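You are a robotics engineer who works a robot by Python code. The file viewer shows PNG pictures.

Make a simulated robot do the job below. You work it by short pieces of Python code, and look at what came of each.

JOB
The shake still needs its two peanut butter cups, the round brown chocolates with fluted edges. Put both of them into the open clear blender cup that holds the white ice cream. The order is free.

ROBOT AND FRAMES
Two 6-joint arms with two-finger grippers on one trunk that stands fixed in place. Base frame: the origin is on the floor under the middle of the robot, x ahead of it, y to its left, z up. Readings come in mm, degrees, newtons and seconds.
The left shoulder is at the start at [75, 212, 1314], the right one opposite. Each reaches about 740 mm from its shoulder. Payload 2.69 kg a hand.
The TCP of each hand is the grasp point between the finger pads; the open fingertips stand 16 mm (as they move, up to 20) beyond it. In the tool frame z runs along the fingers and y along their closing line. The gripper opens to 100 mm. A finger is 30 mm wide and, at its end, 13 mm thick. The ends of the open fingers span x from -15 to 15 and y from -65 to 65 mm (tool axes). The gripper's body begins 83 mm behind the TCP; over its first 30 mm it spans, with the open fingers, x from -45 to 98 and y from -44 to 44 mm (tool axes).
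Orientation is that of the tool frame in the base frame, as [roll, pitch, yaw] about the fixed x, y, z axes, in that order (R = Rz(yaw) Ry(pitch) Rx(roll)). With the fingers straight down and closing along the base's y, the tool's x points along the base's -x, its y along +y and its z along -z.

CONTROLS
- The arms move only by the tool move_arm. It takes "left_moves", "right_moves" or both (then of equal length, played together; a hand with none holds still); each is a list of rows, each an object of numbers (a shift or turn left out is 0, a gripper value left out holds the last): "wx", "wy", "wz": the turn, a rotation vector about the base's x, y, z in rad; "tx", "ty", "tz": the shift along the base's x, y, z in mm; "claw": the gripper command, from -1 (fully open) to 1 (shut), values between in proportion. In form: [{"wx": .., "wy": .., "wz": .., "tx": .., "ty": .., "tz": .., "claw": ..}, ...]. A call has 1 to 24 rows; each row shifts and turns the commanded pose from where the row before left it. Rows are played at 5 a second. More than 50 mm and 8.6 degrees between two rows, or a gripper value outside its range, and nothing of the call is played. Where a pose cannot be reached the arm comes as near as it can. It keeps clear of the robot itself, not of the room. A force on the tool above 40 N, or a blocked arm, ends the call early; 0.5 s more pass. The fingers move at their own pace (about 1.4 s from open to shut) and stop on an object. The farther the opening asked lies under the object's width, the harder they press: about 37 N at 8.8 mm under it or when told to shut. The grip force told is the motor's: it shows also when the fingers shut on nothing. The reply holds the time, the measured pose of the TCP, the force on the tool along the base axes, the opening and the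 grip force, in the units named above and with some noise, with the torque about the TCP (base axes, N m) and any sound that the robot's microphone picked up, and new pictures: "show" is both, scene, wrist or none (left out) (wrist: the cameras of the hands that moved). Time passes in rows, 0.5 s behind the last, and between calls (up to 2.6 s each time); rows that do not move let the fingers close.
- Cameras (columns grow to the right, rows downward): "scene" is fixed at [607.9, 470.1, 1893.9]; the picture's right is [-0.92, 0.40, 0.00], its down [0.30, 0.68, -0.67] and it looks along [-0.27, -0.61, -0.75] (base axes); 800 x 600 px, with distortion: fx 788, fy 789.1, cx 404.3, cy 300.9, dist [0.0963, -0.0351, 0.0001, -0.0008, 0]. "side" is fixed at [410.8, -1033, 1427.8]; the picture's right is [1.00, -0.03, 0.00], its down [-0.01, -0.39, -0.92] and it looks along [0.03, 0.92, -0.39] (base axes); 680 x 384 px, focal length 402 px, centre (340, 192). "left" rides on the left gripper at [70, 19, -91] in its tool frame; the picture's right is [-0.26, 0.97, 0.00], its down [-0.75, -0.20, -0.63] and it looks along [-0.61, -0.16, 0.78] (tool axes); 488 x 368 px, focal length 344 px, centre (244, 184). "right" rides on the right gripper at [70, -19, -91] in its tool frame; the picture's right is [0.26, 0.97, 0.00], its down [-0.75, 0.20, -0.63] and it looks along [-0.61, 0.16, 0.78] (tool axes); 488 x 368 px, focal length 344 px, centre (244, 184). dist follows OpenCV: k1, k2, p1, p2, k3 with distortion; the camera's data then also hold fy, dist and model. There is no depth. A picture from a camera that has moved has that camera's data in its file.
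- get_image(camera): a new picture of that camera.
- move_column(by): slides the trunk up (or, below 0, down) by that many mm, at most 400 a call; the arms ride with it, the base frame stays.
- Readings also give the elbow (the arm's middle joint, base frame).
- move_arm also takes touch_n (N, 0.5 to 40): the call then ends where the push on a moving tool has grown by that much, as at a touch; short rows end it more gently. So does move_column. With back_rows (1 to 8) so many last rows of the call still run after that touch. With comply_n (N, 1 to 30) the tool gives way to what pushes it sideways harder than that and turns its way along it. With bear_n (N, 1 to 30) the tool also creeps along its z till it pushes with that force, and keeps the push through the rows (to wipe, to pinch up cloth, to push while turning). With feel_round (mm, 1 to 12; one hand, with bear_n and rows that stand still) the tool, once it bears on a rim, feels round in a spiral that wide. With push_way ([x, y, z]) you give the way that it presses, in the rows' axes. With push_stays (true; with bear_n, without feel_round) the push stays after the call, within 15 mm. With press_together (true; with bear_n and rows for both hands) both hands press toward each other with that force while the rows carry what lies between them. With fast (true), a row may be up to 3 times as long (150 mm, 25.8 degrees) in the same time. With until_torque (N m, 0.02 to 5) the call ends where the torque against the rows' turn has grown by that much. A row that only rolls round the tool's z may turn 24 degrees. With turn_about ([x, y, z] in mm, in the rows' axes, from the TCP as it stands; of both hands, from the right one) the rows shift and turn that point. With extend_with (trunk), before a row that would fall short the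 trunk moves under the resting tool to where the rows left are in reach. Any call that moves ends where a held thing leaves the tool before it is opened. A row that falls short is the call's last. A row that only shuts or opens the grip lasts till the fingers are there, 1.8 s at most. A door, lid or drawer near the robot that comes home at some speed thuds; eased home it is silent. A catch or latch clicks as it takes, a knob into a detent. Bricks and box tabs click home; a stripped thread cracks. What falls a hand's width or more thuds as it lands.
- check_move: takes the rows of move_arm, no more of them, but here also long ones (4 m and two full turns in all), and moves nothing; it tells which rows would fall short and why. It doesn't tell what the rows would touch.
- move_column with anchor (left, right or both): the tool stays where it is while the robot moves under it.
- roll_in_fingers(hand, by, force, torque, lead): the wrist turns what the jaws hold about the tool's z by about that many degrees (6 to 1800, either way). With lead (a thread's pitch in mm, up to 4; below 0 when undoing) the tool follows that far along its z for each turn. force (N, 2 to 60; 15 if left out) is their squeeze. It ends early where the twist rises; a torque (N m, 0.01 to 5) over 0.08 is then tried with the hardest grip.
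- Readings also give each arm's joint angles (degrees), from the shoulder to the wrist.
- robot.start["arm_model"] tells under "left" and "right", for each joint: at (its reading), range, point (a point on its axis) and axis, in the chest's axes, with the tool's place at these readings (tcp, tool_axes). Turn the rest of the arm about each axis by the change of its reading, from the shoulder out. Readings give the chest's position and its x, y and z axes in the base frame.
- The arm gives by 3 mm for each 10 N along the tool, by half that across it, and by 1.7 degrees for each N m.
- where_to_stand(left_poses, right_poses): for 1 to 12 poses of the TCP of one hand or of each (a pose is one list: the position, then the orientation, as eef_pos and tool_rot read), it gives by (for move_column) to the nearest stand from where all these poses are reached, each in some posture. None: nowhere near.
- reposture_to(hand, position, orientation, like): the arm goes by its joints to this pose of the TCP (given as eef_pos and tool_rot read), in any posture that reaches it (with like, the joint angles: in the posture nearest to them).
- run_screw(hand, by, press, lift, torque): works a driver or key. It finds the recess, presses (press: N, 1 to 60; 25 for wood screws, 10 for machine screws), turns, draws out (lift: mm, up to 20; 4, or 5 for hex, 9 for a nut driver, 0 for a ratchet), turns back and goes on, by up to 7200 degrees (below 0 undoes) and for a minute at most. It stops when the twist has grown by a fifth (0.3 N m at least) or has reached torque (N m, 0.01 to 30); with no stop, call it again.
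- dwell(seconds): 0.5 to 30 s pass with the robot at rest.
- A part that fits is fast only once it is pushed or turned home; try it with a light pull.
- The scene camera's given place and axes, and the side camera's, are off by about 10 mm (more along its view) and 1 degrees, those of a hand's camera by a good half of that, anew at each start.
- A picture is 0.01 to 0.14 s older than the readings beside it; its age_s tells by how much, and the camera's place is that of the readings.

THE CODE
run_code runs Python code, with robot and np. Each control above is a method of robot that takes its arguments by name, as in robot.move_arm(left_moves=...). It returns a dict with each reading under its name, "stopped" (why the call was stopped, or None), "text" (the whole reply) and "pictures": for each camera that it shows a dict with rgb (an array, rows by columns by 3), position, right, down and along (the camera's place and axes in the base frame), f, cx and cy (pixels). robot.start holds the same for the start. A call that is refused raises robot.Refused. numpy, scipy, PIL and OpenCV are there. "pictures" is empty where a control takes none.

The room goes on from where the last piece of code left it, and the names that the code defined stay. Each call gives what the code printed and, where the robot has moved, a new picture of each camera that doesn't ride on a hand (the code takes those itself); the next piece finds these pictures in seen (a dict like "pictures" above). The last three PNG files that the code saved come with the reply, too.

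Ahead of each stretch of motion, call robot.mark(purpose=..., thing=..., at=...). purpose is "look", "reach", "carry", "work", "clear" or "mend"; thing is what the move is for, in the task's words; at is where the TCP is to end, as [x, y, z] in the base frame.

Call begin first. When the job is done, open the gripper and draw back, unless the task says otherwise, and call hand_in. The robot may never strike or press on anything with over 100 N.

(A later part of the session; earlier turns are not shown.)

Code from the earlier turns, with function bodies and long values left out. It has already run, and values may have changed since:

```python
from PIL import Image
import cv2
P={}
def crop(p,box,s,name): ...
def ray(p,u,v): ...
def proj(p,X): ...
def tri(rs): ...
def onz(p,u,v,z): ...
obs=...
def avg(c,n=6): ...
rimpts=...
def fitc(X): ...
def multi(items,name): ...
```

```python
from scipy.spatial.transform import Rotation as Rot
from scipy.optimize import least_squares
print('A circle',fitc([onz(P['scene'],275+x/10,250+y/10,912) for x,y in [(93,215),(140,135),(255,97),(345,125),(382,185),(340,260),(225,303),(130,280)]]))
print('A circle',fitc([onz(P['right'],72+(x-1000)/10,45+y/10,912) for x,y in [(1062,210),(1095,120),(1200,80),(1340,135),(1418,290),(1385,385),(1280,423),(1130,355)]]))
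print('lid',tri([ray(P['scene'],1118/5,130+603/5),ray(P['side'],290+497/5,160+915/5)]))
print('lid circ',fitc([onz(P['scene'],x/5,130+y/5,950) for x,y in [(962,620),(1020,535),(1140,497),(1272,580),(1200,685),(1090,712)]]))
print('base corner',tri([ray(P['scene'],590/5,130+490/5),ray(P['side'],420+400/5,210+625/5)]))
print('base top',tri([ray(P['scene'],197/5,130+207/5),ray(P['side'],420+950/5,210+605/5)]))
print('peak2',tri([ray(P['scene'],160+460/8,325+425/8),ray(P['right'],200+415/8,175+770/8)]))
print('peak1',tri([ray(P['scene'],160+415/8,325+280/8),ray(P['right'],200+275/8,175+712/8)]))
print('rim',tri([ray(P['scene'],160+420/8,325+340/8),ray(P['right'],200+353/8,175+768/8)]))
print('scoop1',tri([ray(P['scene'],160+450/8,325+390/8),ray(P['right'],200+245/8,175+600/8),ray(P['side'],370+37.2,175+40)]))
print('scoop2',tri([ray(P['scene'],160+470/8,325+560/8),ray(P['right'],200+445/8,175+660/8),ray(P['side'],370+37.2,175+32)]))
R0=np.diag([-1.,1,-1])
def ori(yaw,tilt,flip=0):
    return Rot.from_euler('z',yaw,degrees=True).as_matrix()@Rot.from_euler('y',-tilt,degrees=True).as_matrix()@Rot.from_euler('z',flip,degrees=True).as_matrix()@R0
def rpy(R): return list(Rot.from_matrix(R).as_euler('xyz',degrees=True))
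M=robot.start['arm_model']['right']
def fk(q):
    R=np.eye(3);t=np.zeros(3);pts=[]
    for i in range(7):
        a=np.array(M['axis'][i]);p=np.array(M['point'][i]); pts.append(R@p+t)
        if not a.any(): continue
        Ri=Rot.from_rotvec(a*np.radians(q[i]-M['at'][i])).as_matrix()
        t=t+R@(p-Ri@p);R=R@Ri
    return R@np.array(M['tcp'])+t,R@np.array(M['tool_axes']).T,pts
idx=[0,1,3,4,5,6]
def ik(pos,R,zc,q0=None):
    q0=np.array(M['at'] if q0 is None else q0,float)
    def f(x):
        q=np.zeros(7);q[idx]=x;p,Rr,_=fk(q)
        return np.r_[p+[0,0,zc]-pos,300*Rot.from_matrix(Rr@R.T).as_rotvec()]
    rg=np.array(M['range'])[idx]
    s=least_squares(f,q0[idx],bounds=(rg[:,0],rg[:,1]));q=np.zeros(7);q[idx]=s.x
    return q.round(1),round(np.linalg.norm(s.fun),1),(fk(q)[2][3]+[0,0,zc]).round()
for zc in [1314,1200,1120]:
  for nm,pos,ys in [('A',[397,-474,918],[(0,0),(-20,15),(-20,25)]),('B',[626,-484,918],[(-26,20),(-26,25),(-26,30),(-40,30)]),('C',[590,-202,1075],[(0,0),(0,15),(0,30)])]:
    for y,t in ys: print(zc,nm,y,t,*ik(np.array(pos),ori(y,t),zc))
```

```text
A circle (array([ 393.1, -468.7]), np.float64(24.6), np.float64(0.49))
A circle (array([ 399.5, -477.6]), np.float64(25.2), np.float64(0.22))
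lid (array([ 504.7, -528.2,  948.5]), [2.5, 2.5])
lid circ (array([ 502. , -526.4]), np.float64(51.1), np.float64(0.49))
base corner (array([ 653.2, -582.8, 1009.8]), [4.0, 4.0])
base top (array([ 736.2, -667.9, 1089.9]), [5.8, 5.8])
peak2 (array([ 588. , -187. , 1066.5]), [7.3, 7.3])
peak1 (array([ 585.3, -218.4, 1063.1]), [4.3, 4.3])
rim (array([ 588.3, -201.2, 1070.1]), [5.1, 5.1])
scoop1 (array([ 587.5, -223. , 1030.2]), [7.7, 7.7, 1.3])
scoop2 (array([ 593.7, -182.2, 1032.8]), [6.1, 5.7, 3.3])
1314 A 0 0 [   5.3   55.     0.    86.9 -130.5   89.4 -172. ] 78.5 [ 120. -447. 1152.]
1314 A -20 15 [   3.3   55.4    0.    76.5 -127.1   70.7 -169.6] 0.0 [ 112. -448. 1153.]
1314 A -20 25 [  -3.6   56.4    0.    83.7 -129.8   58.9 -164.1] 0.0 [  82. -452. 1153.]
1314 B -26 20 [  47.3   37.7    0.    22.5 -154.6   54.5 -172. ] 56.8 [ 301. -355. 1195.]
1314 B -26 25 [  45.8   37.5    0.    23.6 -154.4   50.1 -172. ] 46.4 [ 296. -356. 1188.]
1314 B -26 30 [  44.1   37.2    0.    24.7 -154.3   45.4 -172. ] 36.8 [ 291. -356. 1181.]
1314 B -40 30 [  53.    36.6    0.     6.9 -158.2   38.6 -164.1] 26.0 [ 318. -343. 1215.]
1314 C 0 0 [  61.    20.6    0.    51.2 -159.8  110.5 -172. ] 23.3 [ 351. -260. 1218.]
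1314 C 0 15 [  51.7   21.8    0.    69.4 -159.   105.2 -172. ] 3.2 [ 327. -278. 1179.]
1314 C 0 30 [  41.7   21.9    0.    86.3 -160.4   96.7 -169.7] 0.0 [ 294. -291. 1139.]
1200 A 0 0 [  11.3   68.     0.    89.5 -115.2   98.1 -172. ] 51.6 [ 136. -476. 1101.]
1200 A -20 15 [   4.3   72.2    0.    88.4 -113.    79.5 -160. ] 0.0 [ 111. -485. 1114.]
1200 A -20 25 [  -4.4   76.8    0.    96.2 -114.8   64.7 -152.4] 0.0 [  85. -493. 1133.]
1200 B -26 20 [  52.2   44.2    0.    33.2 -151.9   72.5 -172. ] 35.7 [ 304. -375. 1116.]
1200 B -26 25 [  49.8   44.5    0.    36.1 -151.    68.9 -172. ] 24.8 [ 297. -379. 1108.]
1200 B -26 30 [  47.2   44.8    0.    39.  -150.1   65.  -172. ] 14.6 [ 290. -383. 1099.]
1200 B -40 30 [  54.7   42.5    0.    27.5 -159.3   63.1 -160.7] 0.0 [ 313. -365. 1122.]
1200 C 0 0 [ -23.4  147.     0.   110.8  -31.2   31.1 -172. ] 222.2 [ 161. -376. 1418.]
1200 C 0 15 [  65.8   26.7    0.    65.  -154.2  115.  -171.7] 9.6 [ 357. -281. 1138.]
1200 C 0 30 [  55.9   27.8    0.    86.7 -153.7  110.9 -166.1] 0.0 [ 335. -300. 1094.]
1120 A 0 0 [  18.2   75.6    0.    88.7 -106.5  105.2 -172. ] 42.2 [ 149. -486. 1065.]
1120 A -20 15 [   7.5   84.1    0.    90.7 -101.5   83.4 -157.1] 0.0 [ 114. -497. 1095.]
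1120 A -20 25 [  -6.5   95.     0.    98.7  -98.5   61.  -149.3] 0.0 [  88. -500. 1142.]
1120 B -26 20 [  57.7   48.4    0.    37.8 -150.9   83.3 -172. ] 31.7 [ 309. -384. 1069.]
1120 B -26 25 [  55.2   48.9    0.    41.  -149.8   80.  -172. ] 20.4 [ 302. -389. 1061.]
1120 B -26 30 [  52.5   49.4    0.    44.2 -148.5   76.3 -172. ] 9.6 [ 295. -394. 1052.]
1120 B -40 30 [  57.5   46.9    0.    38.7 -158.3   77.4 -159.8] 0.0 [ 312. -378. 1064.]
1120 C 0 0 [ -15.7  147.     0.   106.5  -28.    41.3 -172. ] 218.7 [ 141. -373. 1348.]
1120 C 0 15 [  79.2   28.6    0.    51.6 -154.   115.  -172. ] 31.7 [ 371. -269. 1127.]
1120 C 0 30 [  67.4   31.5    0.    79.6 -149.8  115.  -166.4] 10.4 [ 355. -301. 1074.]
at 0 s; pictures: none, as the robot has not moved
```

```python
pt={'position':np.array([70,-19,-91.]),'right':np.array([.2577,.9662,0]),'down':np.array([-.751,.2003,-.6291]),'along':np.array([-.6078,.1621,.7774]),'f':344.4,'cx':244,'cy':184}
for x,y in [(1035,805),(1033,610),(1113,527),(1120,682),(1075,545),(1120,490),(1150,477),(1200,505),(1222,560)]:
    o,d=ray(pt,x/3,y/3); print((x,y),(o+d*(50-o[1])/d[1]).round(1),(o+d*(57-o[1])/d[1]).round(1))
crop(P['right'],(330,145,440,300),7,'c1.png')
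multi([(P['side'],(190,20,260,125),8),(P['scene'],(380,20,470,155),6)],'c2.png')
for zc in [1270,1240,1210]:
  for nm,pos,ys in [('A',[393,-472,923],[(-25,5),(-25,10),(-25,15)]),('B',[621,-480,923],[(-40,25),(-35,30),(-35,33)]),('C',[600,-202,1095],[(-15,10),(-15,15),(-10,20)]),('C',[570,-202,1095],[(-10,25),(-10,35)])]:
    for y,t in ys: print(zc,nm,y,t,*ik(np.array(pos),ori(y,t),zc,[40,45,0,70,-150,80,-160]))
print(robot.where_to_stand(right_poses=[[393,-472,923]+rpy(ori(-25,10)),[621,-480,923]+rpy(ori(-35,30)),[600,-202,1095]+rpy(ori(-10,20))])['text'])
```

```text
(1035, 805) [-29.9  50.   -4. ] [-40.1  57.    4.8]
(1033, 610) [-17.2  50.   21.6] [-26.1  57.   33. ]
(1113, 527) [ 3.5 50.  15.5] [-3.2 57.  26.3]
(1120, 682) [-5.9 50.  -3.4] [-13.7  57.    5.5]
(1075, 545) [-4.1 50.  21. ] [-11.6  57.   32.4]
(1120, 490) [ 7.3 50.  18.7] [ 1.  57.  29.8]
(1150, 477) [12.5 50.  14.5] [ 6.6 57.  25.2]
(1200, 505) [16.6 50.   3.2] [11.2 57.  12.7]
(1222, 560) [15.5 50.  -5.3] [ 9.9 57.   3.4]
1270 A -25 5 [  10.4   59.7    0.    75.2 -122.8   87.5 -164.6] 0.0 [ 139. -458. 1133.]
1270 A -25 10 [   6.5   61.1    0.    80.3 -122.5   82.  -161.4] 0.0 [ 123. -463. 1135.]
1270 A -25 15 [   2.7   62.4    0.    84.9 -123.3   76.3 -158. ] 0.0 [ 108. -467. 1138.]
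1270 B -40 25 [  58.4   39.5    0.     6.5 -157.1   49.5 -166.7] 14.1 [ 327. -348. 1200.]
1270 B -35 30 [  56.    39.3    0.     8.6 -154.7   44.9 -172. ] 2.2 [ 322. -351. 1189.]
1270 B -35 33 [  49.9   39.3    0.    21.  -156.4   48.  -166.9] 0.0 [ 306. -358. 1165.]
1270 C -15 10 [  64.9   23.     0.    57.5 -160.8  112.7 -159.7] 0.0 [ 358. -265. 1197.]
1270 C -15 15 [  61.4   22.7    0.    65.8 -162.1  112.4 -158.3] 0.0 [ 351. -269. 1180.]
1270 C -10 20 [  57.7   23.1    0.    73.2 -161.4  110.6 -161.7] 0.0 [ 343. -276. 1163.]
1270 C -10 25 [  50.5   23.5    0.    89.8 -161.2  114.6 -158.4] 0.0 [ 323. -288. 1133.]
1270 C -10 35 [  44.6   23.3    0.   100.  -164.   109.3 -157.7] 4.0 [ 304. -294. 1108.]
1240 A -25 5 [  11.1   63.4    0.    78.1 -119.3   90.4 -162.4] 0.0 [ 139. -467. 1120.]
1240 A -25 10 [   7.1   65.2    0.    83.2 -118.8   84.5 -159.1] 0.0 [ 123. -472. 1124.]
1240 A -25 15 [   3.1   66.9    0.    87.8 -119.3   78.4 -155.6] 0.0 [ 109. -476. 1129.]
1240 B -40 25 [  61.4   40.9    0.     6.6 -157.9   53.3 -167.1] 6.1 [ 331. -350. 1186.]
1240 B -35 30 [  51.5   41.4    0.    25.  -155.5   56.8 -167.1] 0.0 [ 307. -364. 1146.]
1240 B -35 33 [  47.3   41.3    0.    32.9 -156.5   57.3 -163.7] 0.0 [ 296. -369. 1130.]
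1240 C -15 10 [  68.8   24.1    0.    55.8 -160.1  115.  -159.8] 1.7 [ 364. -265. 1188.]
1240 C -15 15 [  65.2   23.9    0.    64.6 -161.1  115.  -158.3] 1.3 [ 358. -269. 1170.]
1240 C -10 20 [  61.4   24.4    0.    72.5 -160.1  113.7 -161.4] 0.0 [ 350. -277. 1153.]
1240 C -10 25 [  54.1   25.6    0.    87.4 -158.3  115.  -158.1] 11.2 [ 332. -293. 1122.]
1240 C -10 35 [  49.    24.2    0.    99.9 -163.3  113.5 -157. ] 0.0 [ 318. -293. 1097.]
1210 A -25 5 [  12.2   67.1    0.    80.3 -115.8   93.1 -160.5] 0.0 [ 140. -474. 1108.]
1210 A -25 10 [   8.    69.4    0.    85.3 -114.9   86.8 -157.1] 0.0 [ 124. -480. 1114.]
1210 A -25 15 [   3.8   71.6    0.    90.  -115.    80.2 -153.5] 0.0 [ 110. -484. 1121.]
1210 B -40 25 [  62.5   42.3    0.    10.9 -158.5   59.3 -166.4] 0.0 [ 331. -354. 1164.]
1210 B -35 30 [  50.5   43.3    0.    33.4 -155.2   64.2 -165. ] 0.0 [ 302. -373. 1117.]
1210 B -35 33 [  47.1   43.3    0.    39.7 -156.    63.9 -162.2] 0.0 [ 292. -377. 1104.]
1210 C -15 10 [  74.2   25.1    0.    50.  -160.   115.  -161. ] 9.2 [ 370. -261. 1186.]
1210 C -15 15 [  70.1   25.     0.    59.5 -160.4  115.  -159.3] 10.3 [ 365. -267. 1166.]
1210 C -10 20 [  65.7   25.7    0.    69.6 -159.   115.  -161.8] 5.4 [ 358. -277. 1145.]
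1210 C -10 25 [  58.    27.5    0.    84.3 -155.6  115.  -158.2] 22.7 [ 341. -296. 1113.]
1210 C -10 35 [  53.    26.4    0.    98.1 -160.4  115.  -156.3] 6.5 [ 328. -298. 1089.]
by: None
at 0 s; pictures: scene, side, c1.png, c2.png
```

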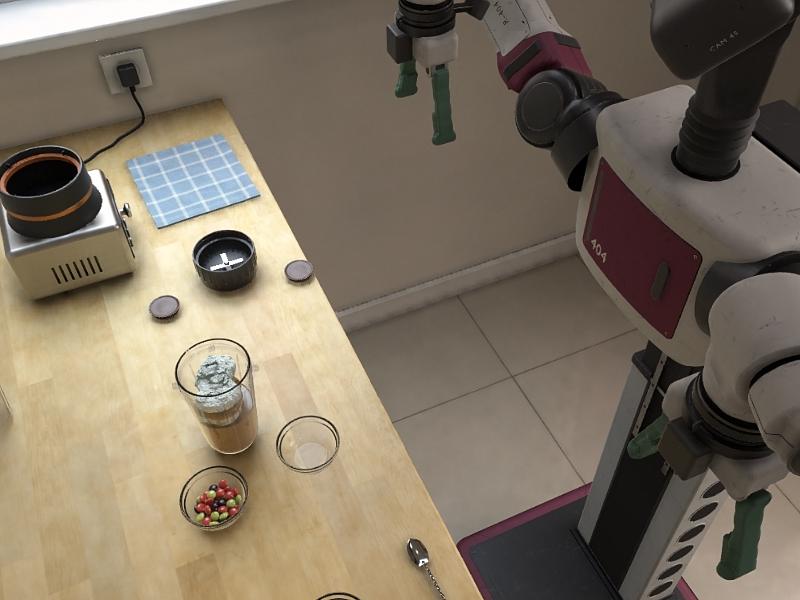

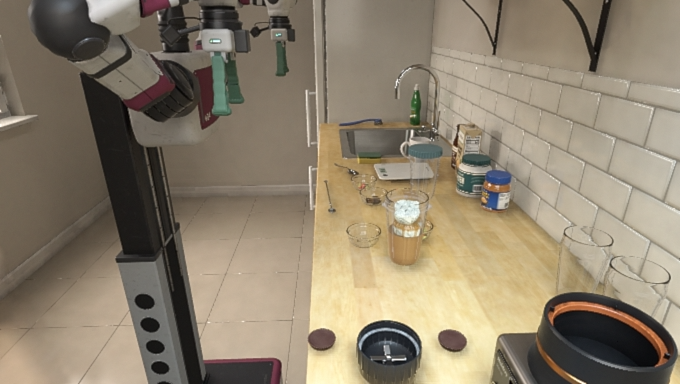

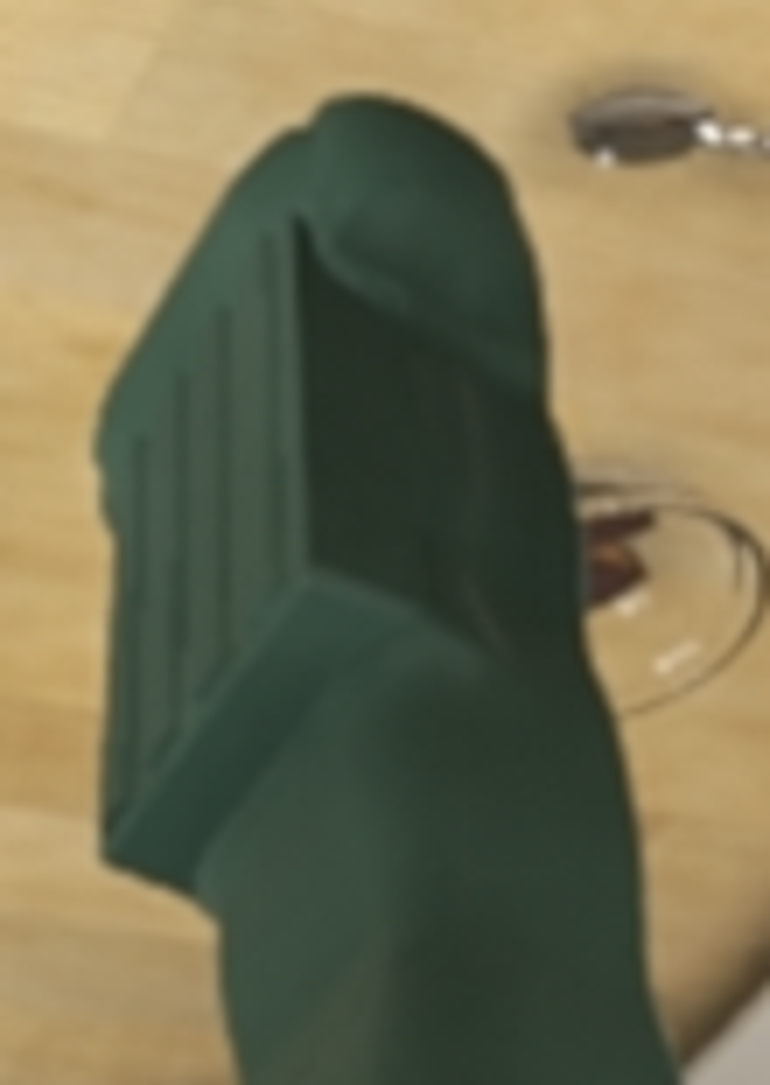

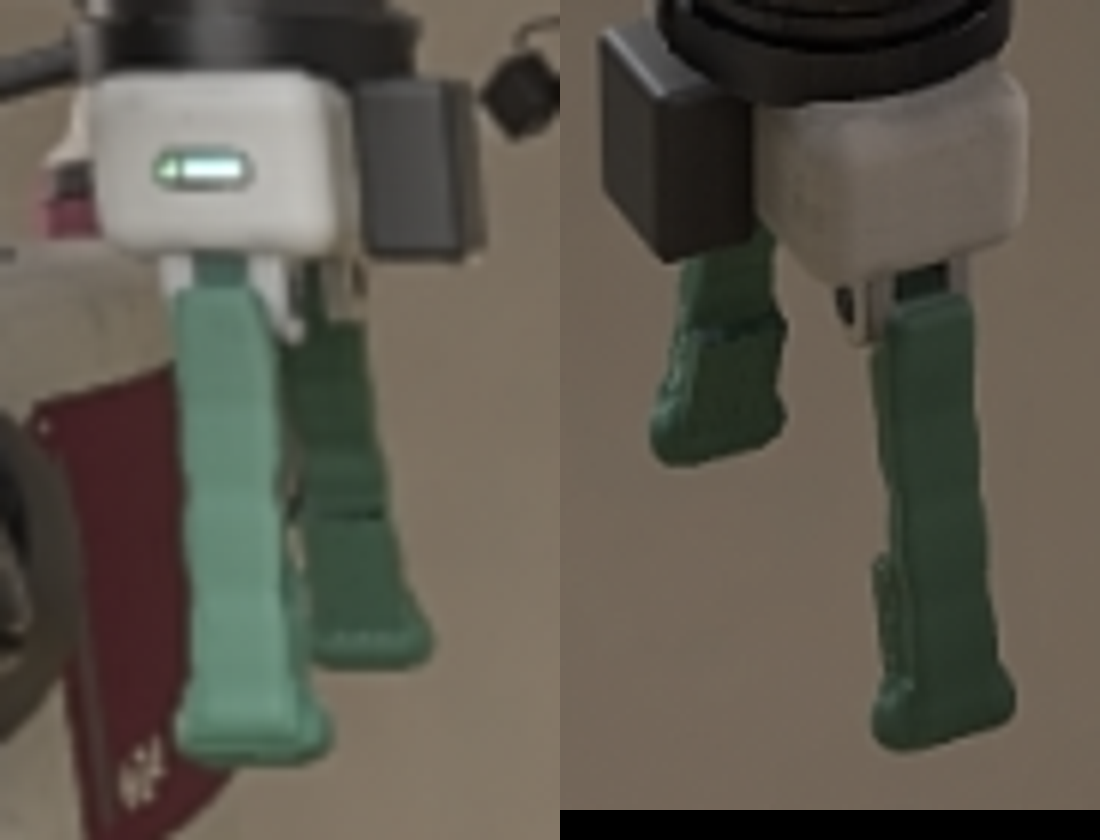

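```python
for nm,l,r in [('upper far',(240,665),(1035,805)),('upper near',(257,503),(1120,682)),('low near',(250,330),(1113,527))]:
    def f(X): return np.r_[proj(pt,[X[0],X[3]-X[1],X[2]])-np.array(l)/3,proj(pt,[X[0],X[3]+X[1],X[2]])-np.array(r)/3,(X[0]-(-11 if 'far' in nm else 11))]
    s=least_squares(f,[0,50,0,0]);print(nm,s.x.round(1),s.fun.round(1))
for nm,pos,ys in [('A',[393,-472,923],[(-25,5),(-25,10),(-35,0),(-35,10),(-45,0)]),('B',[621,-480,923],[(-40,25),(-35,30),(-45,30),(-40,35),(-40,40)]),('C',[590,-202,1095],[(-15,0),(-15,10),(-15,20),(-15,30),(-15,40),(-15,50)])]:
    for y,t in ys: print(nm,y,t,robot.where_to_stand(right_poses=[pos+rpy(ori(y,t))])['text'])
for y,t,fl in [(-26,25,-20),(-26,25,-45),(-26,22,-45),(-26,28,-30),(-26,30,-20),(-26,30,180)]:
    print('B',y,t,fl,robot.where_to_stand(right_poses=[[621,-480,923]+rpy(ori(y,t,fl))])['text'])
```

```text
upper far [-11.   41.7 -20.4  -4.8] [-0.   0.1  0.  -0.2 -0. ]
upper near [ 11.   39.3 -22.5  -4.5] [-0.2  1.   0.2 -1.2  0. ]
low near [11.  47.9  3.8 -5.6] [-0.1  0.4  0.1 -0.4 -0. ]
A -25 5 by: 0.0
A -25 10 by: 0.0
A -35 0 by: -100.0
A -35 10 by: 0.0
A -45 0 by: -100.0
B -40 25 by: None
B -35 30 by: -200.0
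B -45 30 by: -200.0
B -40 35 by: -200.0
B -40 40 by: -200.0
C -15 0 by: 0.0
C -15 10 by: 0.0
C -15 20 by: 0.0
C -15 30 by: 0.0
C -15 40 by: 0.0
C -15 50 by: 0.0
B -26 25 -20 by: None
B -26 25 -45 by: None
B -26 22 -45 by: None
B -26 28 -30 by: -200.0
B -26 30 -20 by: -200.0
B -26 30 180 by: -200.0
at 0 s; pictures: scene, side
```

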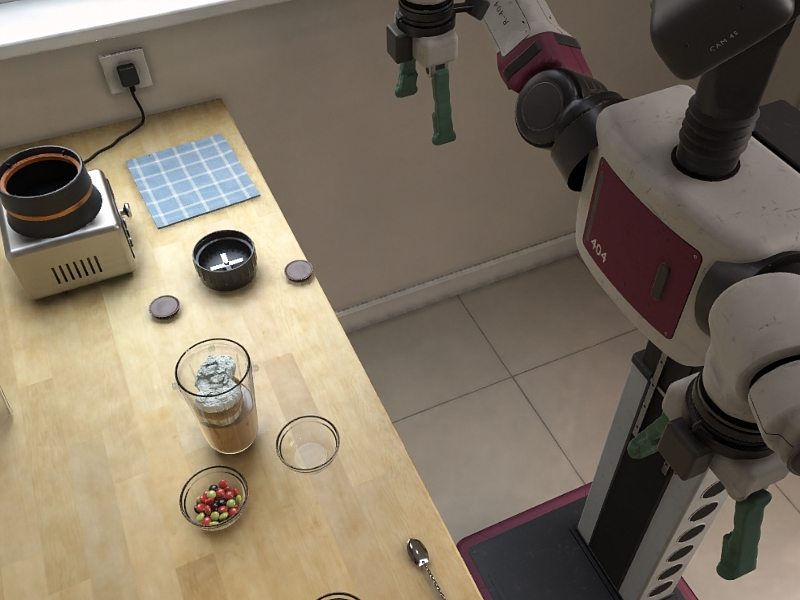

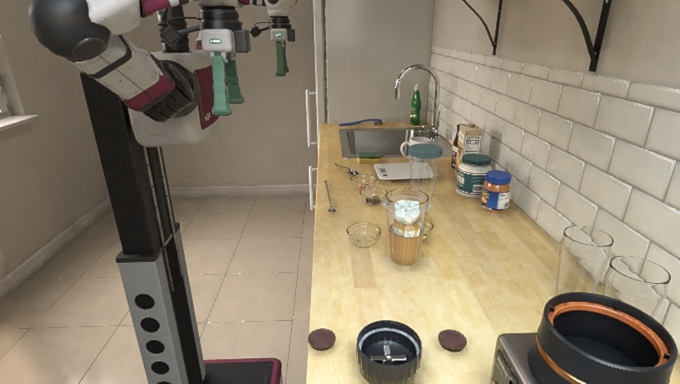

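```python
from scipy.interpolate import CubicSpline
from scipy.spatial.transform import Slerp
def state(n=4):
    rs=[robot.get_image(camera='right') for i in range(n)]
    return rs
last=robot.start
def cur(r=None):
    r=r or last
    return np.array(r['right_eef_pos'],float),Rot.from_euler('xyz',r['right_tool_rot'],degrees=True).as_matrix()
def bez(pts,s):
    pts=[np.array(p,float) for p in pts]
    while len(pts)>1: pts=[a*(1-s)+b*s for a,b in zip(pts,pts[1:])]
    return pts[0]
def plan(ctrl,R1,n,claw=None,claw0=None,start=None,ease=True,rspan=(0,1)):
    p0,Ra=start or cur()
    if R1 is None: R1=Ra
    rv=Rot.from_matrix(R1@Ra.T).as_rotvec()
    t=np.linspace(0,1,n+1); s=(0.75*(t*t*(3-2*t))+0.25*t) if ease else t
    ps=[bez([p0]+list(ctrl),x) for x in s]; sr=np.clip((s-rspan[0])/(rspan[1]-rspan[0]),0,1); rows=[]
    for i in range(n):
        d=ps[i+1]-ps[i];w=rv*(sr[i+1]-sr[i])
        row=dict(tx=float(d[0]),ty=float(d[1]),tz=float(d[2]),wx=float(w[0]),wy=float(w[1]),wz=float(w[2]))
        if claw is not None: row['claw']=float(claw if claw0 is None else claw0+(claw-claw0)*t[i+1])
        rows.append(row)
    return rows
def brief(r):
    print({k:r[k] for k in r if k in('stopped','time','chest position') or k.startswith('right')})
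    ex=[l for l in r['text'].splitlines() if not l.startswith(('left_','right_','time','chest','trunk'))]
    if ex: print(ex)
def go(rows,**k):
    global last
    last=robot.move_arm(right_moves=rows,**k); brief(last); return last
RA=ori(-25,8)
rows=plan([[370,-462,1200],[386,-469,1005]],RA,14,claw=-0.52,claw0=-1)
c=robot.check_move(right_moves=rows+[dict(tx=10,ty=-5,tz=-85)]);print(c['text'])
```

```text
right hand would fall short: row 2, 3, 4, 5, 6, 7, 8, 9, 10, 11, 12, 13 (row 2: joint 5 at its end (1 is at the shoulder); short by 12.0 mm and 1.0 degrees; another posture of the arm reaches the last pose; with extend_with the robot looks for a place from which the rows are in reach)
at 0 s; pictures: scene, side
```

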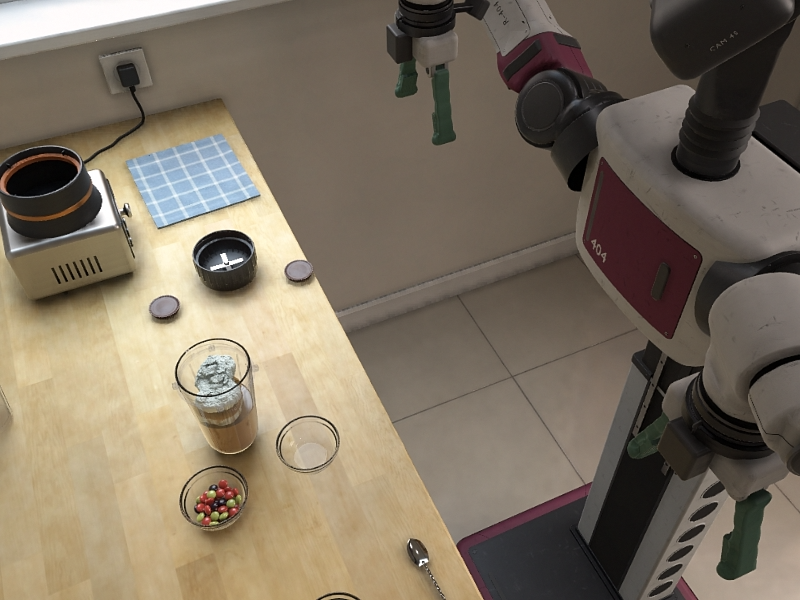

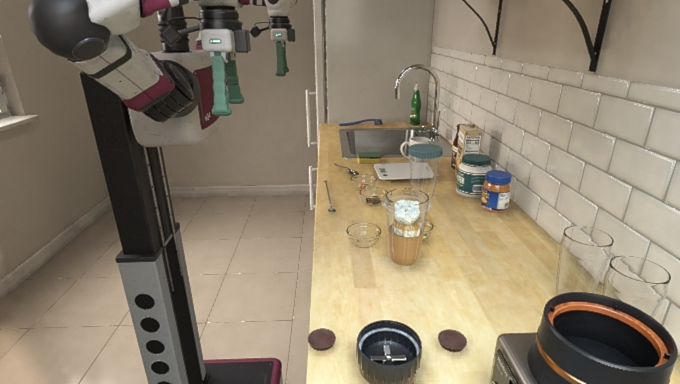

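```python
def rows_from(poses,claws=None):
    rows=[]
    for i in range(len(poses)-1):
        d=poses[i+1][0]-poses[i][0];w=Rot.from_matrix(poses[i+1][1]@poses[i][1].T).as_rotvec()
        row=dict(tx=float(d[0]),ty=float(d[1]),tz=float(d[2]),wx=float(w[0]),wy=float(w[1]),wz=float(w[2]))
        if claws is not None: row['claw']=float(claws[i])
        rows.append(row)
    return rows
def easing(n):
    t=np.linspace(0,1,n+1); return 0.75*(t*t*(3-2*t))+0.25*t
def sim(rows,start=None,q=None,zc=None):
    p,R=start or cur(); q=np.array(last['right_joint angles'] if q is None else q); zc=zc or last['chest position'][2]
    for r in rows:
        d=np.array([r.get(k,0) for k in('tx','ty','tz')]);w=np.array([r.get(k,0) for k in('wx','wy','wz')])
        p=p+d;R=Rot.from_rotvec(w).as_matrix()@R
        q,e,el=ik(p,R,zc,np.clip(q,np.array(M['range'])[:,0],np.array(M['range'])[:,1]))
        print(p.round(),R[:,2].round(2),q,e,el,round(np.linalg.norm(d)),round(np.degrees(np.linalg.norm(w)),1))
q0=np.array(last['right_joint angles'])
RA=ori(-25,10)
hov=np.array([385,-468,1000.])
q1,e,_=ik(hov,RA,1314.3,[10,60,0,80,-122,85,-160]);print(q1,e)
s=easing(14)
poses=[]
for x in s:
    p,R,_=fk(q0+(q1-q0)*x);poses.append((p+[0,0,1314.3],R))
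rows=rows_from(poses,np.linspace(-0.9,-0.52,14));sim(rows)
print(robot.check_move(right_moves=rows+[dict(tx=10,ty=-5,tz=-80)])['text'])
```

```text
[   5.2   66.6    0.    85.9 -117.5   84.1 -157.2] 0.0
[ 243. -305. 1309.] [ 0.02  0.01 -1.  ] [  33.3  111.6    0.   120.5  -53.5  104.7 -140. ] 0.0 [  91. -475. 1434.] 11 1.2
[ 259. -310. 1302.] [ 0.04  0.03 -1.  ] [  31.9  109.4    0.   118.7  -56.6  103.6 -141. ] 0.0 [  97. -479. 1425.] 18 2.0
[ 281. -317. 1291.] [ 0.08  0.05 -1.  ] [  29.7  106.8    0.   116.4  -60.8  101.8 -142.4] 0.0 [ 104. -483. 1413.] 25 2.6
[ 305. -327. 1277.] [ 0.12  0.07 -0.99] [  24.7  106.4    0.   113.5  -64.3   96.9 -145.5] 0.0 [ 105. -484. 1408.] 30 2.9
[ 330. -340. 1257.] [ 0.15  0.08 -0.98] [  25.8   98.     0.   110.4  -72.2   99.5 -144.8] 0.0 [ 123. -492. 1372.] 34 3.1
[ 354. -355. 1233.] [ 0.19  0.09 -0.98] [  22.9   93.9    0.   107.   -78.4   97.3 -146.6] 0.0 [ 129. -494. 1350.] 37 3.2
[ 375. -373. 1204.] [ 0.22  0.08 -0.97] [  20.    89.4    0.   103.4  -84.8   95.1 -148.4] 0.0 [ 132. -495. 1327.] 40 3.2
[ 390. -392. 1171.] [ 0.23  0.07 -0.97] [  17.2   85.     0.    99.9  -91.2   93.  -150.2] 0.0 [ 134. -495. 1302.] 41 3.1
[ 400. -411. 1136.] [ 0.23  0.04 -0.97] [  14.4   80.6    0.    96.5  -97.4   90.9 -152. ] 0.0 [ 133. -493. 1278.] 42 3.1
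[ 403. -429. 1099.] [ 0.23  0.01 -0.97] [  11.9   76.6    0.    93.4 -103.1   89.  -153.6] 0.0 [ 131. -489. 1256.] 40 2.9
[ 402. -444. 1065.] [ 0.21 -0.02 -0.98] [   9.6   73.     0.    90.5 -108.3   87.3 -155. ] 0.0 [ 127. -485. 1237.] 37 2.7
[ 396. -456. 1036.] [ 0.19 -0.04 -0.98] [   7.7   70.     0.    88.2 -112.5   85.9 -156.1] 0.0 [ 123. -481. 1221.] 32 2.4
[ 390. -464. 1013.] [ 0.17 -0.06 -0.98] [   6.3   67.8    0.    86.5 -115.7   84.9 -157. ] 0.0 [ 119. -477. 1210.] 25 1.9
[ 386. -469. 1000.] [ 0.16 -0.07 -0.99] [   5.5   66.4    0.    85.4 -117.6   84.2 -157.5] 0.0 [ 117. -475. 1203.] 15 1.1
right hand would fall short: row 10, 11, 12, 13, 14, 15 (row 10: joint 6 at its end (1 is at the shoulder); short by 31.0 mm and 2.0 degrees; another posture of the arm reaches the last pose; with extend_with the robot looks for a place from which the rows are in reach)
at 0 s; pictures: scene, side
```

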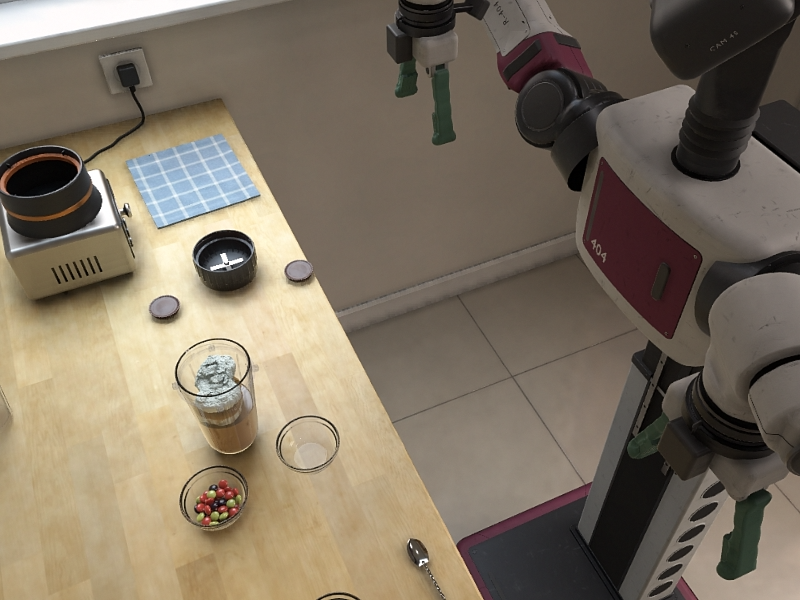

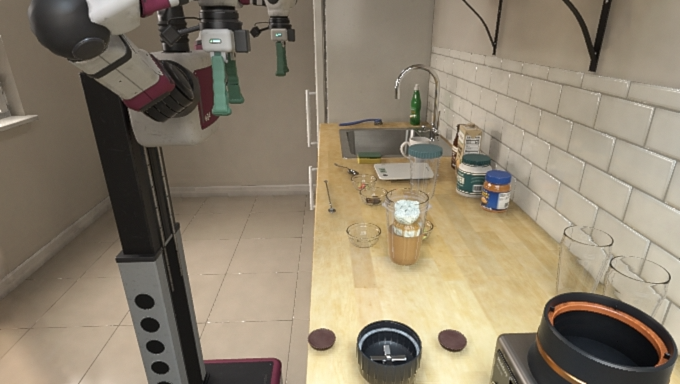

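```python
hov=np.array([380,-466,1025.])
q1,e,_=ik(hov,RA,1314.3,[10,60,0,80,-122,85,-160]);print(q1,e)
robot.mark(purpose='reach',thing='near peanut butter cup',at=[395,-473,923])
last=robot.reposture_to(hand='right',position=list(hov),orientation=rpy(RA),like=[float(x) for x in q1]);brief(last)
H1=avg('right');crop(H1,(0,0,488,368),3,'c1.png')
```

```text
[   4.5   71.     0.    89.  -113.3   85.  -154.5] 0.0
{'stopped': None, 'time': 1.9, 'right_eef_pos': [379.5, -467.2, 1025.1], 'right_tool_rot': [179.9, 9.9, 154.9], 'right_ft_force': [-0.4, -1.2, 0.0], 'right_wrist_torque': [0.0, -0.01, -0.02], 'right_finger_gap': 99.9, 'right_grasp_force': 0.2, 'right_joint angles': [4.7, 71.1, 0.0, 88.9, -113.2, 85.2, -154.5], 'right_elbow': [113.8, -485.2, 1221.4], 'chest position': [0.6, -0.3, 1314.3]}
at 2 s; pictures: scene, side, c1.png
```

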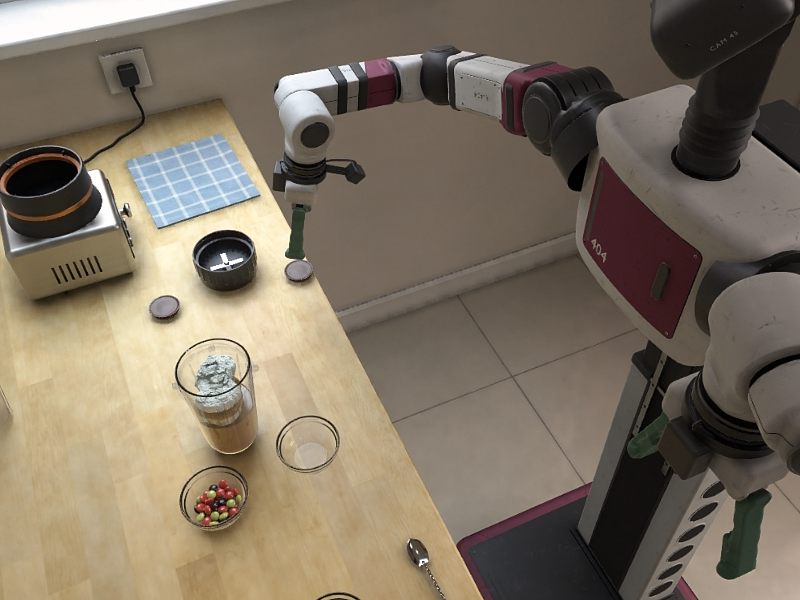

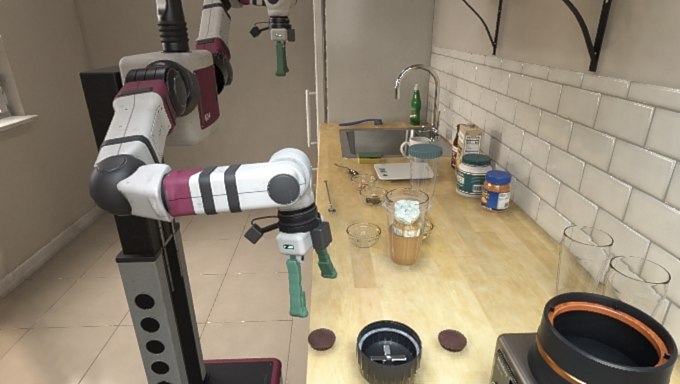

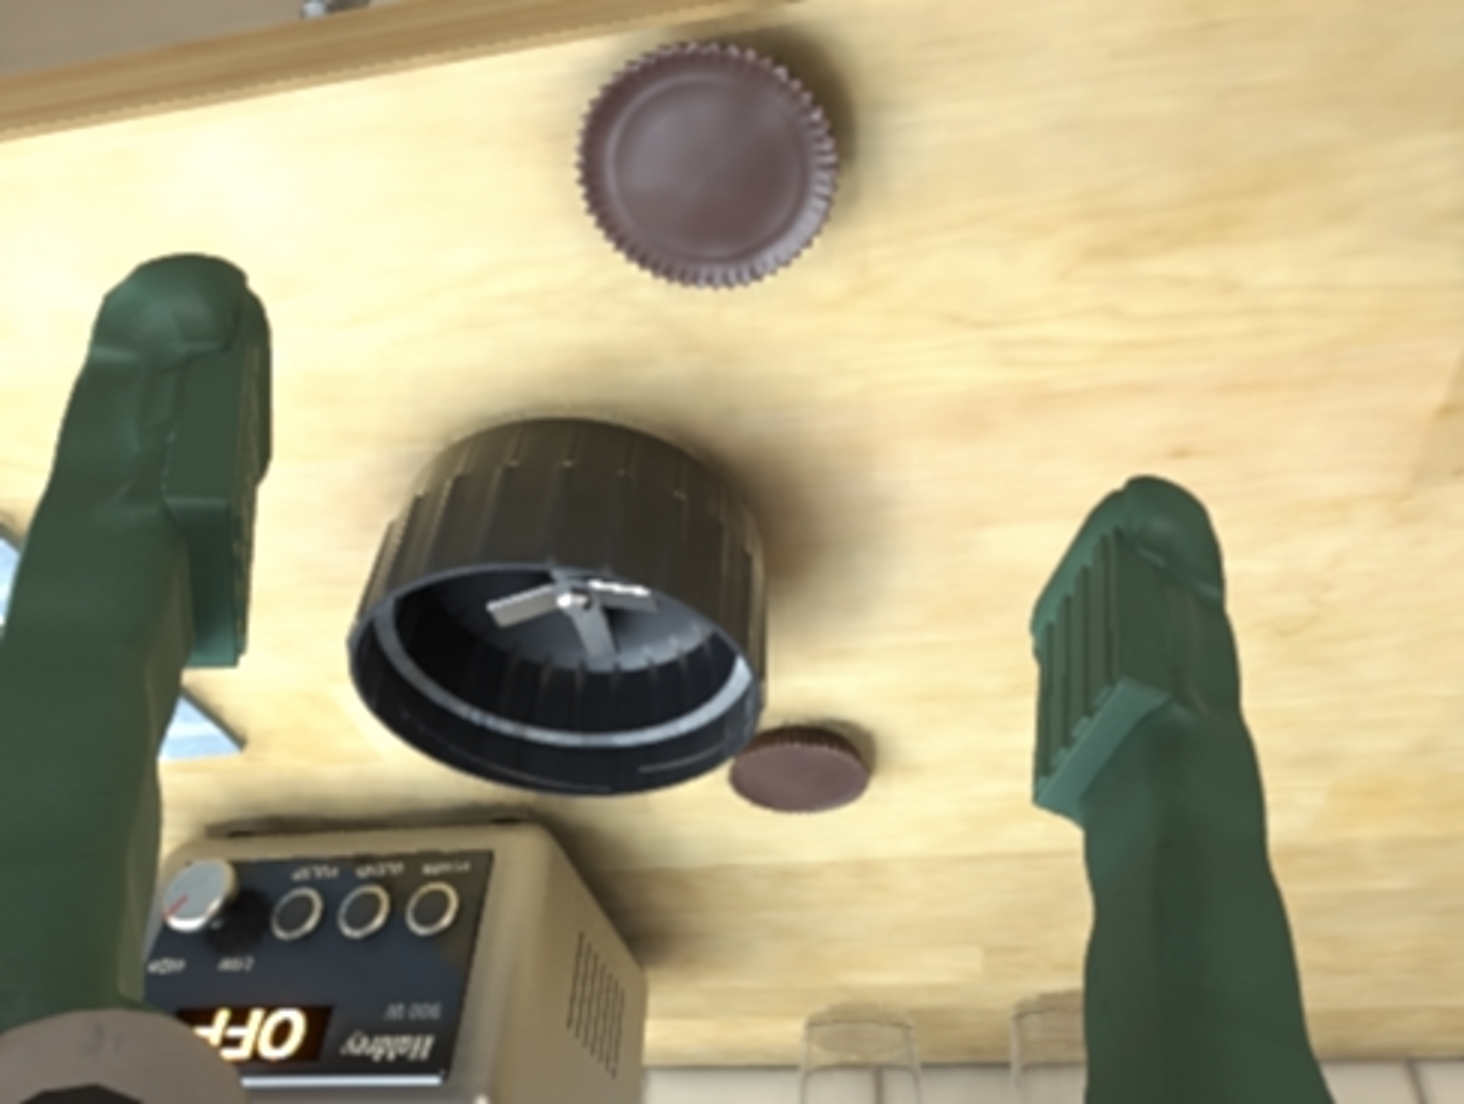

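```python
S1={c:avg(c) for c in ['scene','side']}
multi([(S1['side'],(275,225,345,330),8),(S1['scene'],(265,165,335,290),7)],'c1.png')
crop(H1,(180,0,300,110),8,'c2.png')
crop(H1,(230,225,310,285),10,'c3.png')
```

```text
at 2 s; pictures: c1.png, c2.png, c3.png
```

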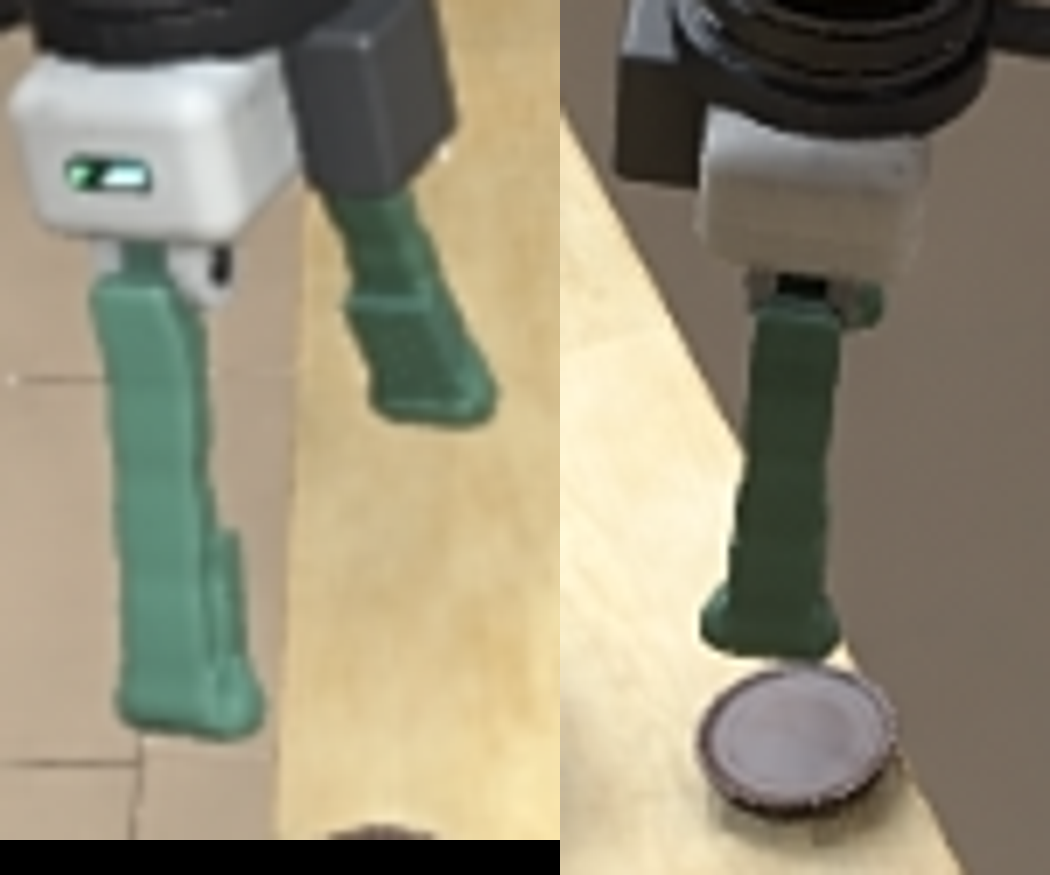

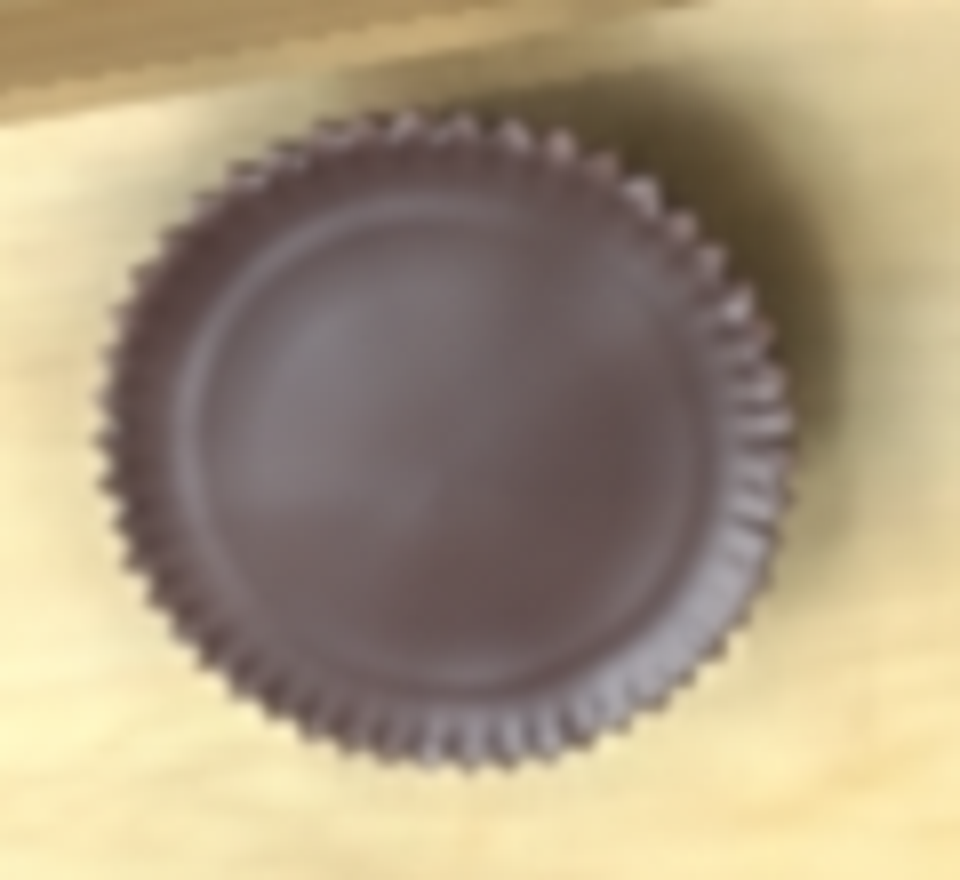

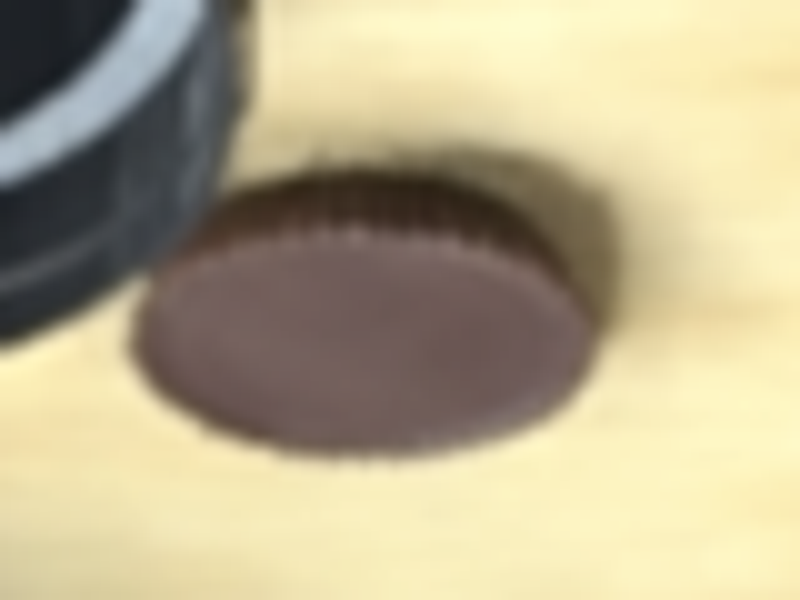

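```python
def sc(pts,o,s): return [(o[0]+x/s,o[1]+y/s) for x,y in pts]
views={'scene':(P['scene'],0),'side':(P['side'],1),'h0':(P['right'],2),'h1':(H1,2)}
circ={'A':[395,-474,912,25],'B':[626,-484,912,25],'rim':[589,-202,1067,47],'lid':[505,-528,950,51],'bowl':[499,-122,938,44]}
cobs=[('A','scene',sc([(93,215),(140,135),(255,97),(345,125),(382,185),(340,260),(225,303),(130,280)],(275,250),10)),
('A','side',sc([(110,240),(160,165),(255,132),(350,160),(389,230),(340,305),(245,335),(150,310)],(297,315),10)),
('A','h0',sc([(62,210),(95,120),(200,80),(340,135),(418,290),(385,385),(280,423),(130,355)],(72,45),10)),
('A','h1',sc([(95,440),(165,238),(410,110),(655,180),(797,440),(725,655),(472,772),(200,668)],(180,0),8)),
('B','h1',sc([(130,335),(200,258),(360,228),(520,258),(600,340),(530,425),(370,461),(200,425)],(230,225),10)),
('B','scene',sc([(745,892),(770,847),(835,824),(885,843),(900,875),(875,918),(810,939),(765,927)],(0,130),5)),
('B','side',sc([(90,635),(105,605),(150,596),(205,612),(235,660),(218,690),(170,700),(115,678)],(420,210),5)),
('rim','scene',rimpts['scene']),('rim','side',rimpts['side']),('rim','h0',rimpts['right']),
('lid','scene',sc([(962,620),(1020,535),(1140,497),(1272,580),(1200,685),(1090,712)],(0,130),5)),
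('lid','h1',sc([(348,648),(400,588),(520,563),(690,605),(767,695),(710,772),(600,796),(430,750)],(0,0),3)),
('lid','side',sc([(335,920),(385,835),(485,800),(600,835),(657,930),(610,1005),(500,1035),(385,1000)],(290,160),5)),
('bowl','scene',sc([(625,950),(665,862),(765,822),(850,852),(880,915),(840,1000),(740,1042),(660,1020)],(120,210),4)),
('bowl','side',sc([(281,357),(370,313),(456,355),(368,396)],(290,160),5)),
('bowl','h0',sc([(831,560),(905,488),(987,548),(905,617)],(0,0),3)),
]
pts={'p1':[464,-313,900],'p2':[511,-315,900],'cl':[600,-690,902],'hub':[505,-528,930]}
pobs=[('p1','scene',(120+690/4,210+571/4)),('p1','side',(290+323/5,160+638/5)),('p1','h0',(595/3,400/3)),
('p2','scene',(120+570/4,210+607/4)),('p2','side',(290+431/5,160+638/5)),('p2','h0',(579/3,468/3)),
('cl','scene',(790/5,130+491/5)),('cl','h1',(243/3,751/3)),
('hub','scene',(1131/5,130+657/5)),('hub','h1',(574/3,603/3)),('hub','side',(290+492/5,160+982/5))]
T0=cur(robot.start);T1=cur()
kobs=[]
def addk(T,X,view,uv,sig=1.5): kobs.append((T[0]+T[1]@np.array(X,float),view,uv,sig))
addk(T1,[0,-58,10],'side',(275+190/8,225+700/8));addk(T1,[0,58,10],'side',(275+432/8,225+395/8));addk(T1,[0,58,10],'scene',(265+210/7,165+625/7))
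addk(T0,[0,-58,10],'side',(190+254/8,20+730/8));addk(T0,[0,58,10],'side',(190+370/8,20+640/8));addk(T0,[0,58,10],'scene',(380+383/6,20+708/6));addk(T0,[0,-58,10],'scene',(380+158/6,20+428/6))
def corr(p,e):
    B=np.c_[p['right'],p['down'],p['along']];q=dict(p);q['position']=p['position']+B@e[:3];B2=B@Rot.from_rotvec(e[3:]).as_matrix()
    q['right'],q['down'],q['along']=B2.T;return q
def ba(extra=[],verbose=True):
    x0=np.r_[np.zeros(18),np.ravel(list(circ.values())),np.ravel(list(pts.values()))]
    def un(x):
        E=x[:18].reshape(3,6);C=dict(zip(circ,x[18:18+4*len(circ)].reshape(-1,4)));Q=dict(zip(pts,x[18+4*len(circ):].reshape(-1,3)))
        return E,C,Q,{k:corr(p,E[i]) for k,(p,i) in views.items()}
    def f(x):
        E,C,Q,V=un(x);r=[]
        for i,(a,b) in enumerate([(8,.7),(8,.7),(4,.4)]): r+=list(E[i,:3]/a)+list(E[i,3:]/np.radians(b))
        for n,v,uv in cobs:
            c=C[n]
            for u in uv:
                o,d=ray(V[v],*u);X=o+d*(c[2]-o[2])/d[2];w=X-c[:3];w/=np.linalg.norm(w)
                a=proj(V[v],c[:3]+w*c[3]);t=proj(V[v],c[:3]+w*c[3]+np.cross([0,0,1],w)*.5)-a;t/=np.linalg.norm(t)
                r.append(((a-u)@[t[1],-t[0]])/0.6)
        for n,v,uv in pobs: r+=list((proj(V[v],Q[n])-uv)/0.8)
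        for X,v,uv,s in kobs+extra: r+=list((proj(V[v],X)-uv)/s)
        r+=[(C['A'][2]-C['B'][2])/.3,(C['A'][3]-C['B'][3])/.3,(Q['p1'][2]-Q['p2'][2])/.3,(Q['cl'][2]-Q['p1'][2]-3)/2]
        return np.array(r)
    s=least_squares(f,x0,x_scale='jac',loss='soft_l1');E,C,Q,V=un(s.x)
    sd=np.sqrt(np.diag(np.linalg.inv(s.jac.T@s.jac)))
    print('rms',np.sqrt(np.mean(s.fun**2)).round(2));print(np.c_[E[:,:3],np.degrees(E[:,3:])].round(2))
    for i,k in enumerate(C):print(k,C[k].round(1),sd[18+4*i:22+4*i].round(1))
    for k in Q:print(k,Q[k].round(1))
    print([(proj(V[v],X)-uv).round(1).tolist() for X,v,uv,s_ in kobs+extra])
    return E,C,Q,V
np.set_printoptions(suppress=True)
E,C,Q,V=ba()
ex=[(T1[0]+T1[1]@[9,-58,10],'h1',(175/3,320/3),4),(T1[0]+T1[1]@[9,58,10],'h1',(1162/3,535/3),4)]
E2,C2,Q2,V2=ba(ex)
```

```text
rms 0.64
[[  0.65  -2.34 -13.97   0.15   0.06   0.77]
 [ -1.65  -3.19  -4.38   0.33  -0.16   0.76]
 [  3.4   -1.51  -2.21   0.23  -0.04   0.3 ]]
A [ 389.5 -472.9  919.3   25. ] [1.2 1.7 1.7 0.2]
B [ 619.1 -486.9  919.3   25. ] [1.9 2.1 1.8 0.2]
rim [ 584.8 -204.1 1073.7   47. ] [1.7 2.2 1.8 0.3]
lid [ 499.1 -531.1  959.8   51.5] [1.5 1.9 1.7 0.3]
bowl [ 494.9 -122.8  945.8   44.6] [1.9 2.1 2.4 0.4]
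p1 [ 458.7 -313.2  909.6]
p2 [ 506.3 -315.1  909.6]
cl [ 585.7 -688.1  913.1]
hub [ 499. -532.  930.]
[[0.2, 0.2], [0.4, -0.6], [-0.3, 0.4], [-0.4, 0.3], [-0.5, -0.3], [0.4, 0.1], [-0.4, -1.5]]
rms 0.64
[[  0.93  -2.59 -13.83   0.14   0.02   0.81]
 [ -1.51  -3.36  -4.42   0.33  -0.14   0.72]
 [  3.58  -0.91  -1.74   0.24  -0.09   0.29]]
A [ 390.2 -473.   919.6   25. ] [1.  1.  1.4 0.2]
B [ 619.6 -487.1  919.5   25. ] [1.8 1.4 1.4 0.2]
rim [ 585.2 -204.2 1074.    47. ] [1.7 1.6 1.5 0.3]
lid [ 499.6 -531.1  960.    51.5] [1.3 1.2 1.3 0.3]
bowl [ 495.4 -123.   946.    44.6] [1.8 1.6 2.2 0.4]
p1 [ 459.3 -313.4  909.8]
p2 [ 506.9 -315.3  909.8]
cl [ 586.3 -688.3  913.4]
hub [ 499.6 -532.1  930.3]
[[-0.2, 0.3], [0.2, -0.6], [0.0, 0.4], [-0.6, 0.3], [-0.6, -0.3], [0.6, 0.0], [-0.2, -1.5], [2.2, 1.1], [-2.5, 1.0]]
at 2 s; pictures: none, as the robot has not moved
```

```python
RA=ori(-28,5)
rows=plan([[387.3,-471.6,952]],RA,6,claw=-0.36)
c=robot.check_move(right_moves=rows+[dict(tx=2,ty=-1,tz=-24)]);print(c['text'])
if 'short' not in c['text']:
    go(rows)
    H2=avg('right');T2=cur();crop(H2,(0,0,488,368),3,'c1.png')
    S2={c:avg(c) for c in ['scene','side']}
    multi([(S2['side'],(285,285,355,384),8),(S2['scene'],(265,205,335,310),8)],'c2.png')
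```

```text
every row is in reach
{'stopped': None, 'time': 3.6, 'right_eef_pos': [388.6, -468.9, 950.8], 'right_tool_rot': [-179.9, 5.2, 151.9], 'right_ft_force': [0.3, 0.1, -0.2], 'right_wrist_torque': [-0.01, -0.01, 0.02], 'right_finger_gap': 68.2, 'right_grasp_force': 0.0, 'right_joint angles': [9.0, 58.1, 0.0, 75.5, -124.3, 85.9, -161.5], 'right_elbow': [134.0, -453.4, 1170.1], "right joints allow a turn about the tool's z of": [330.0, -10.0], 'chest position': [0.4, -0.5, 1314.3]}
["right joints allow a turn about the tool's z of: [330.0, -10.0]"]
at 4 s; pictures: scene, side, c1.png, c2.png
```

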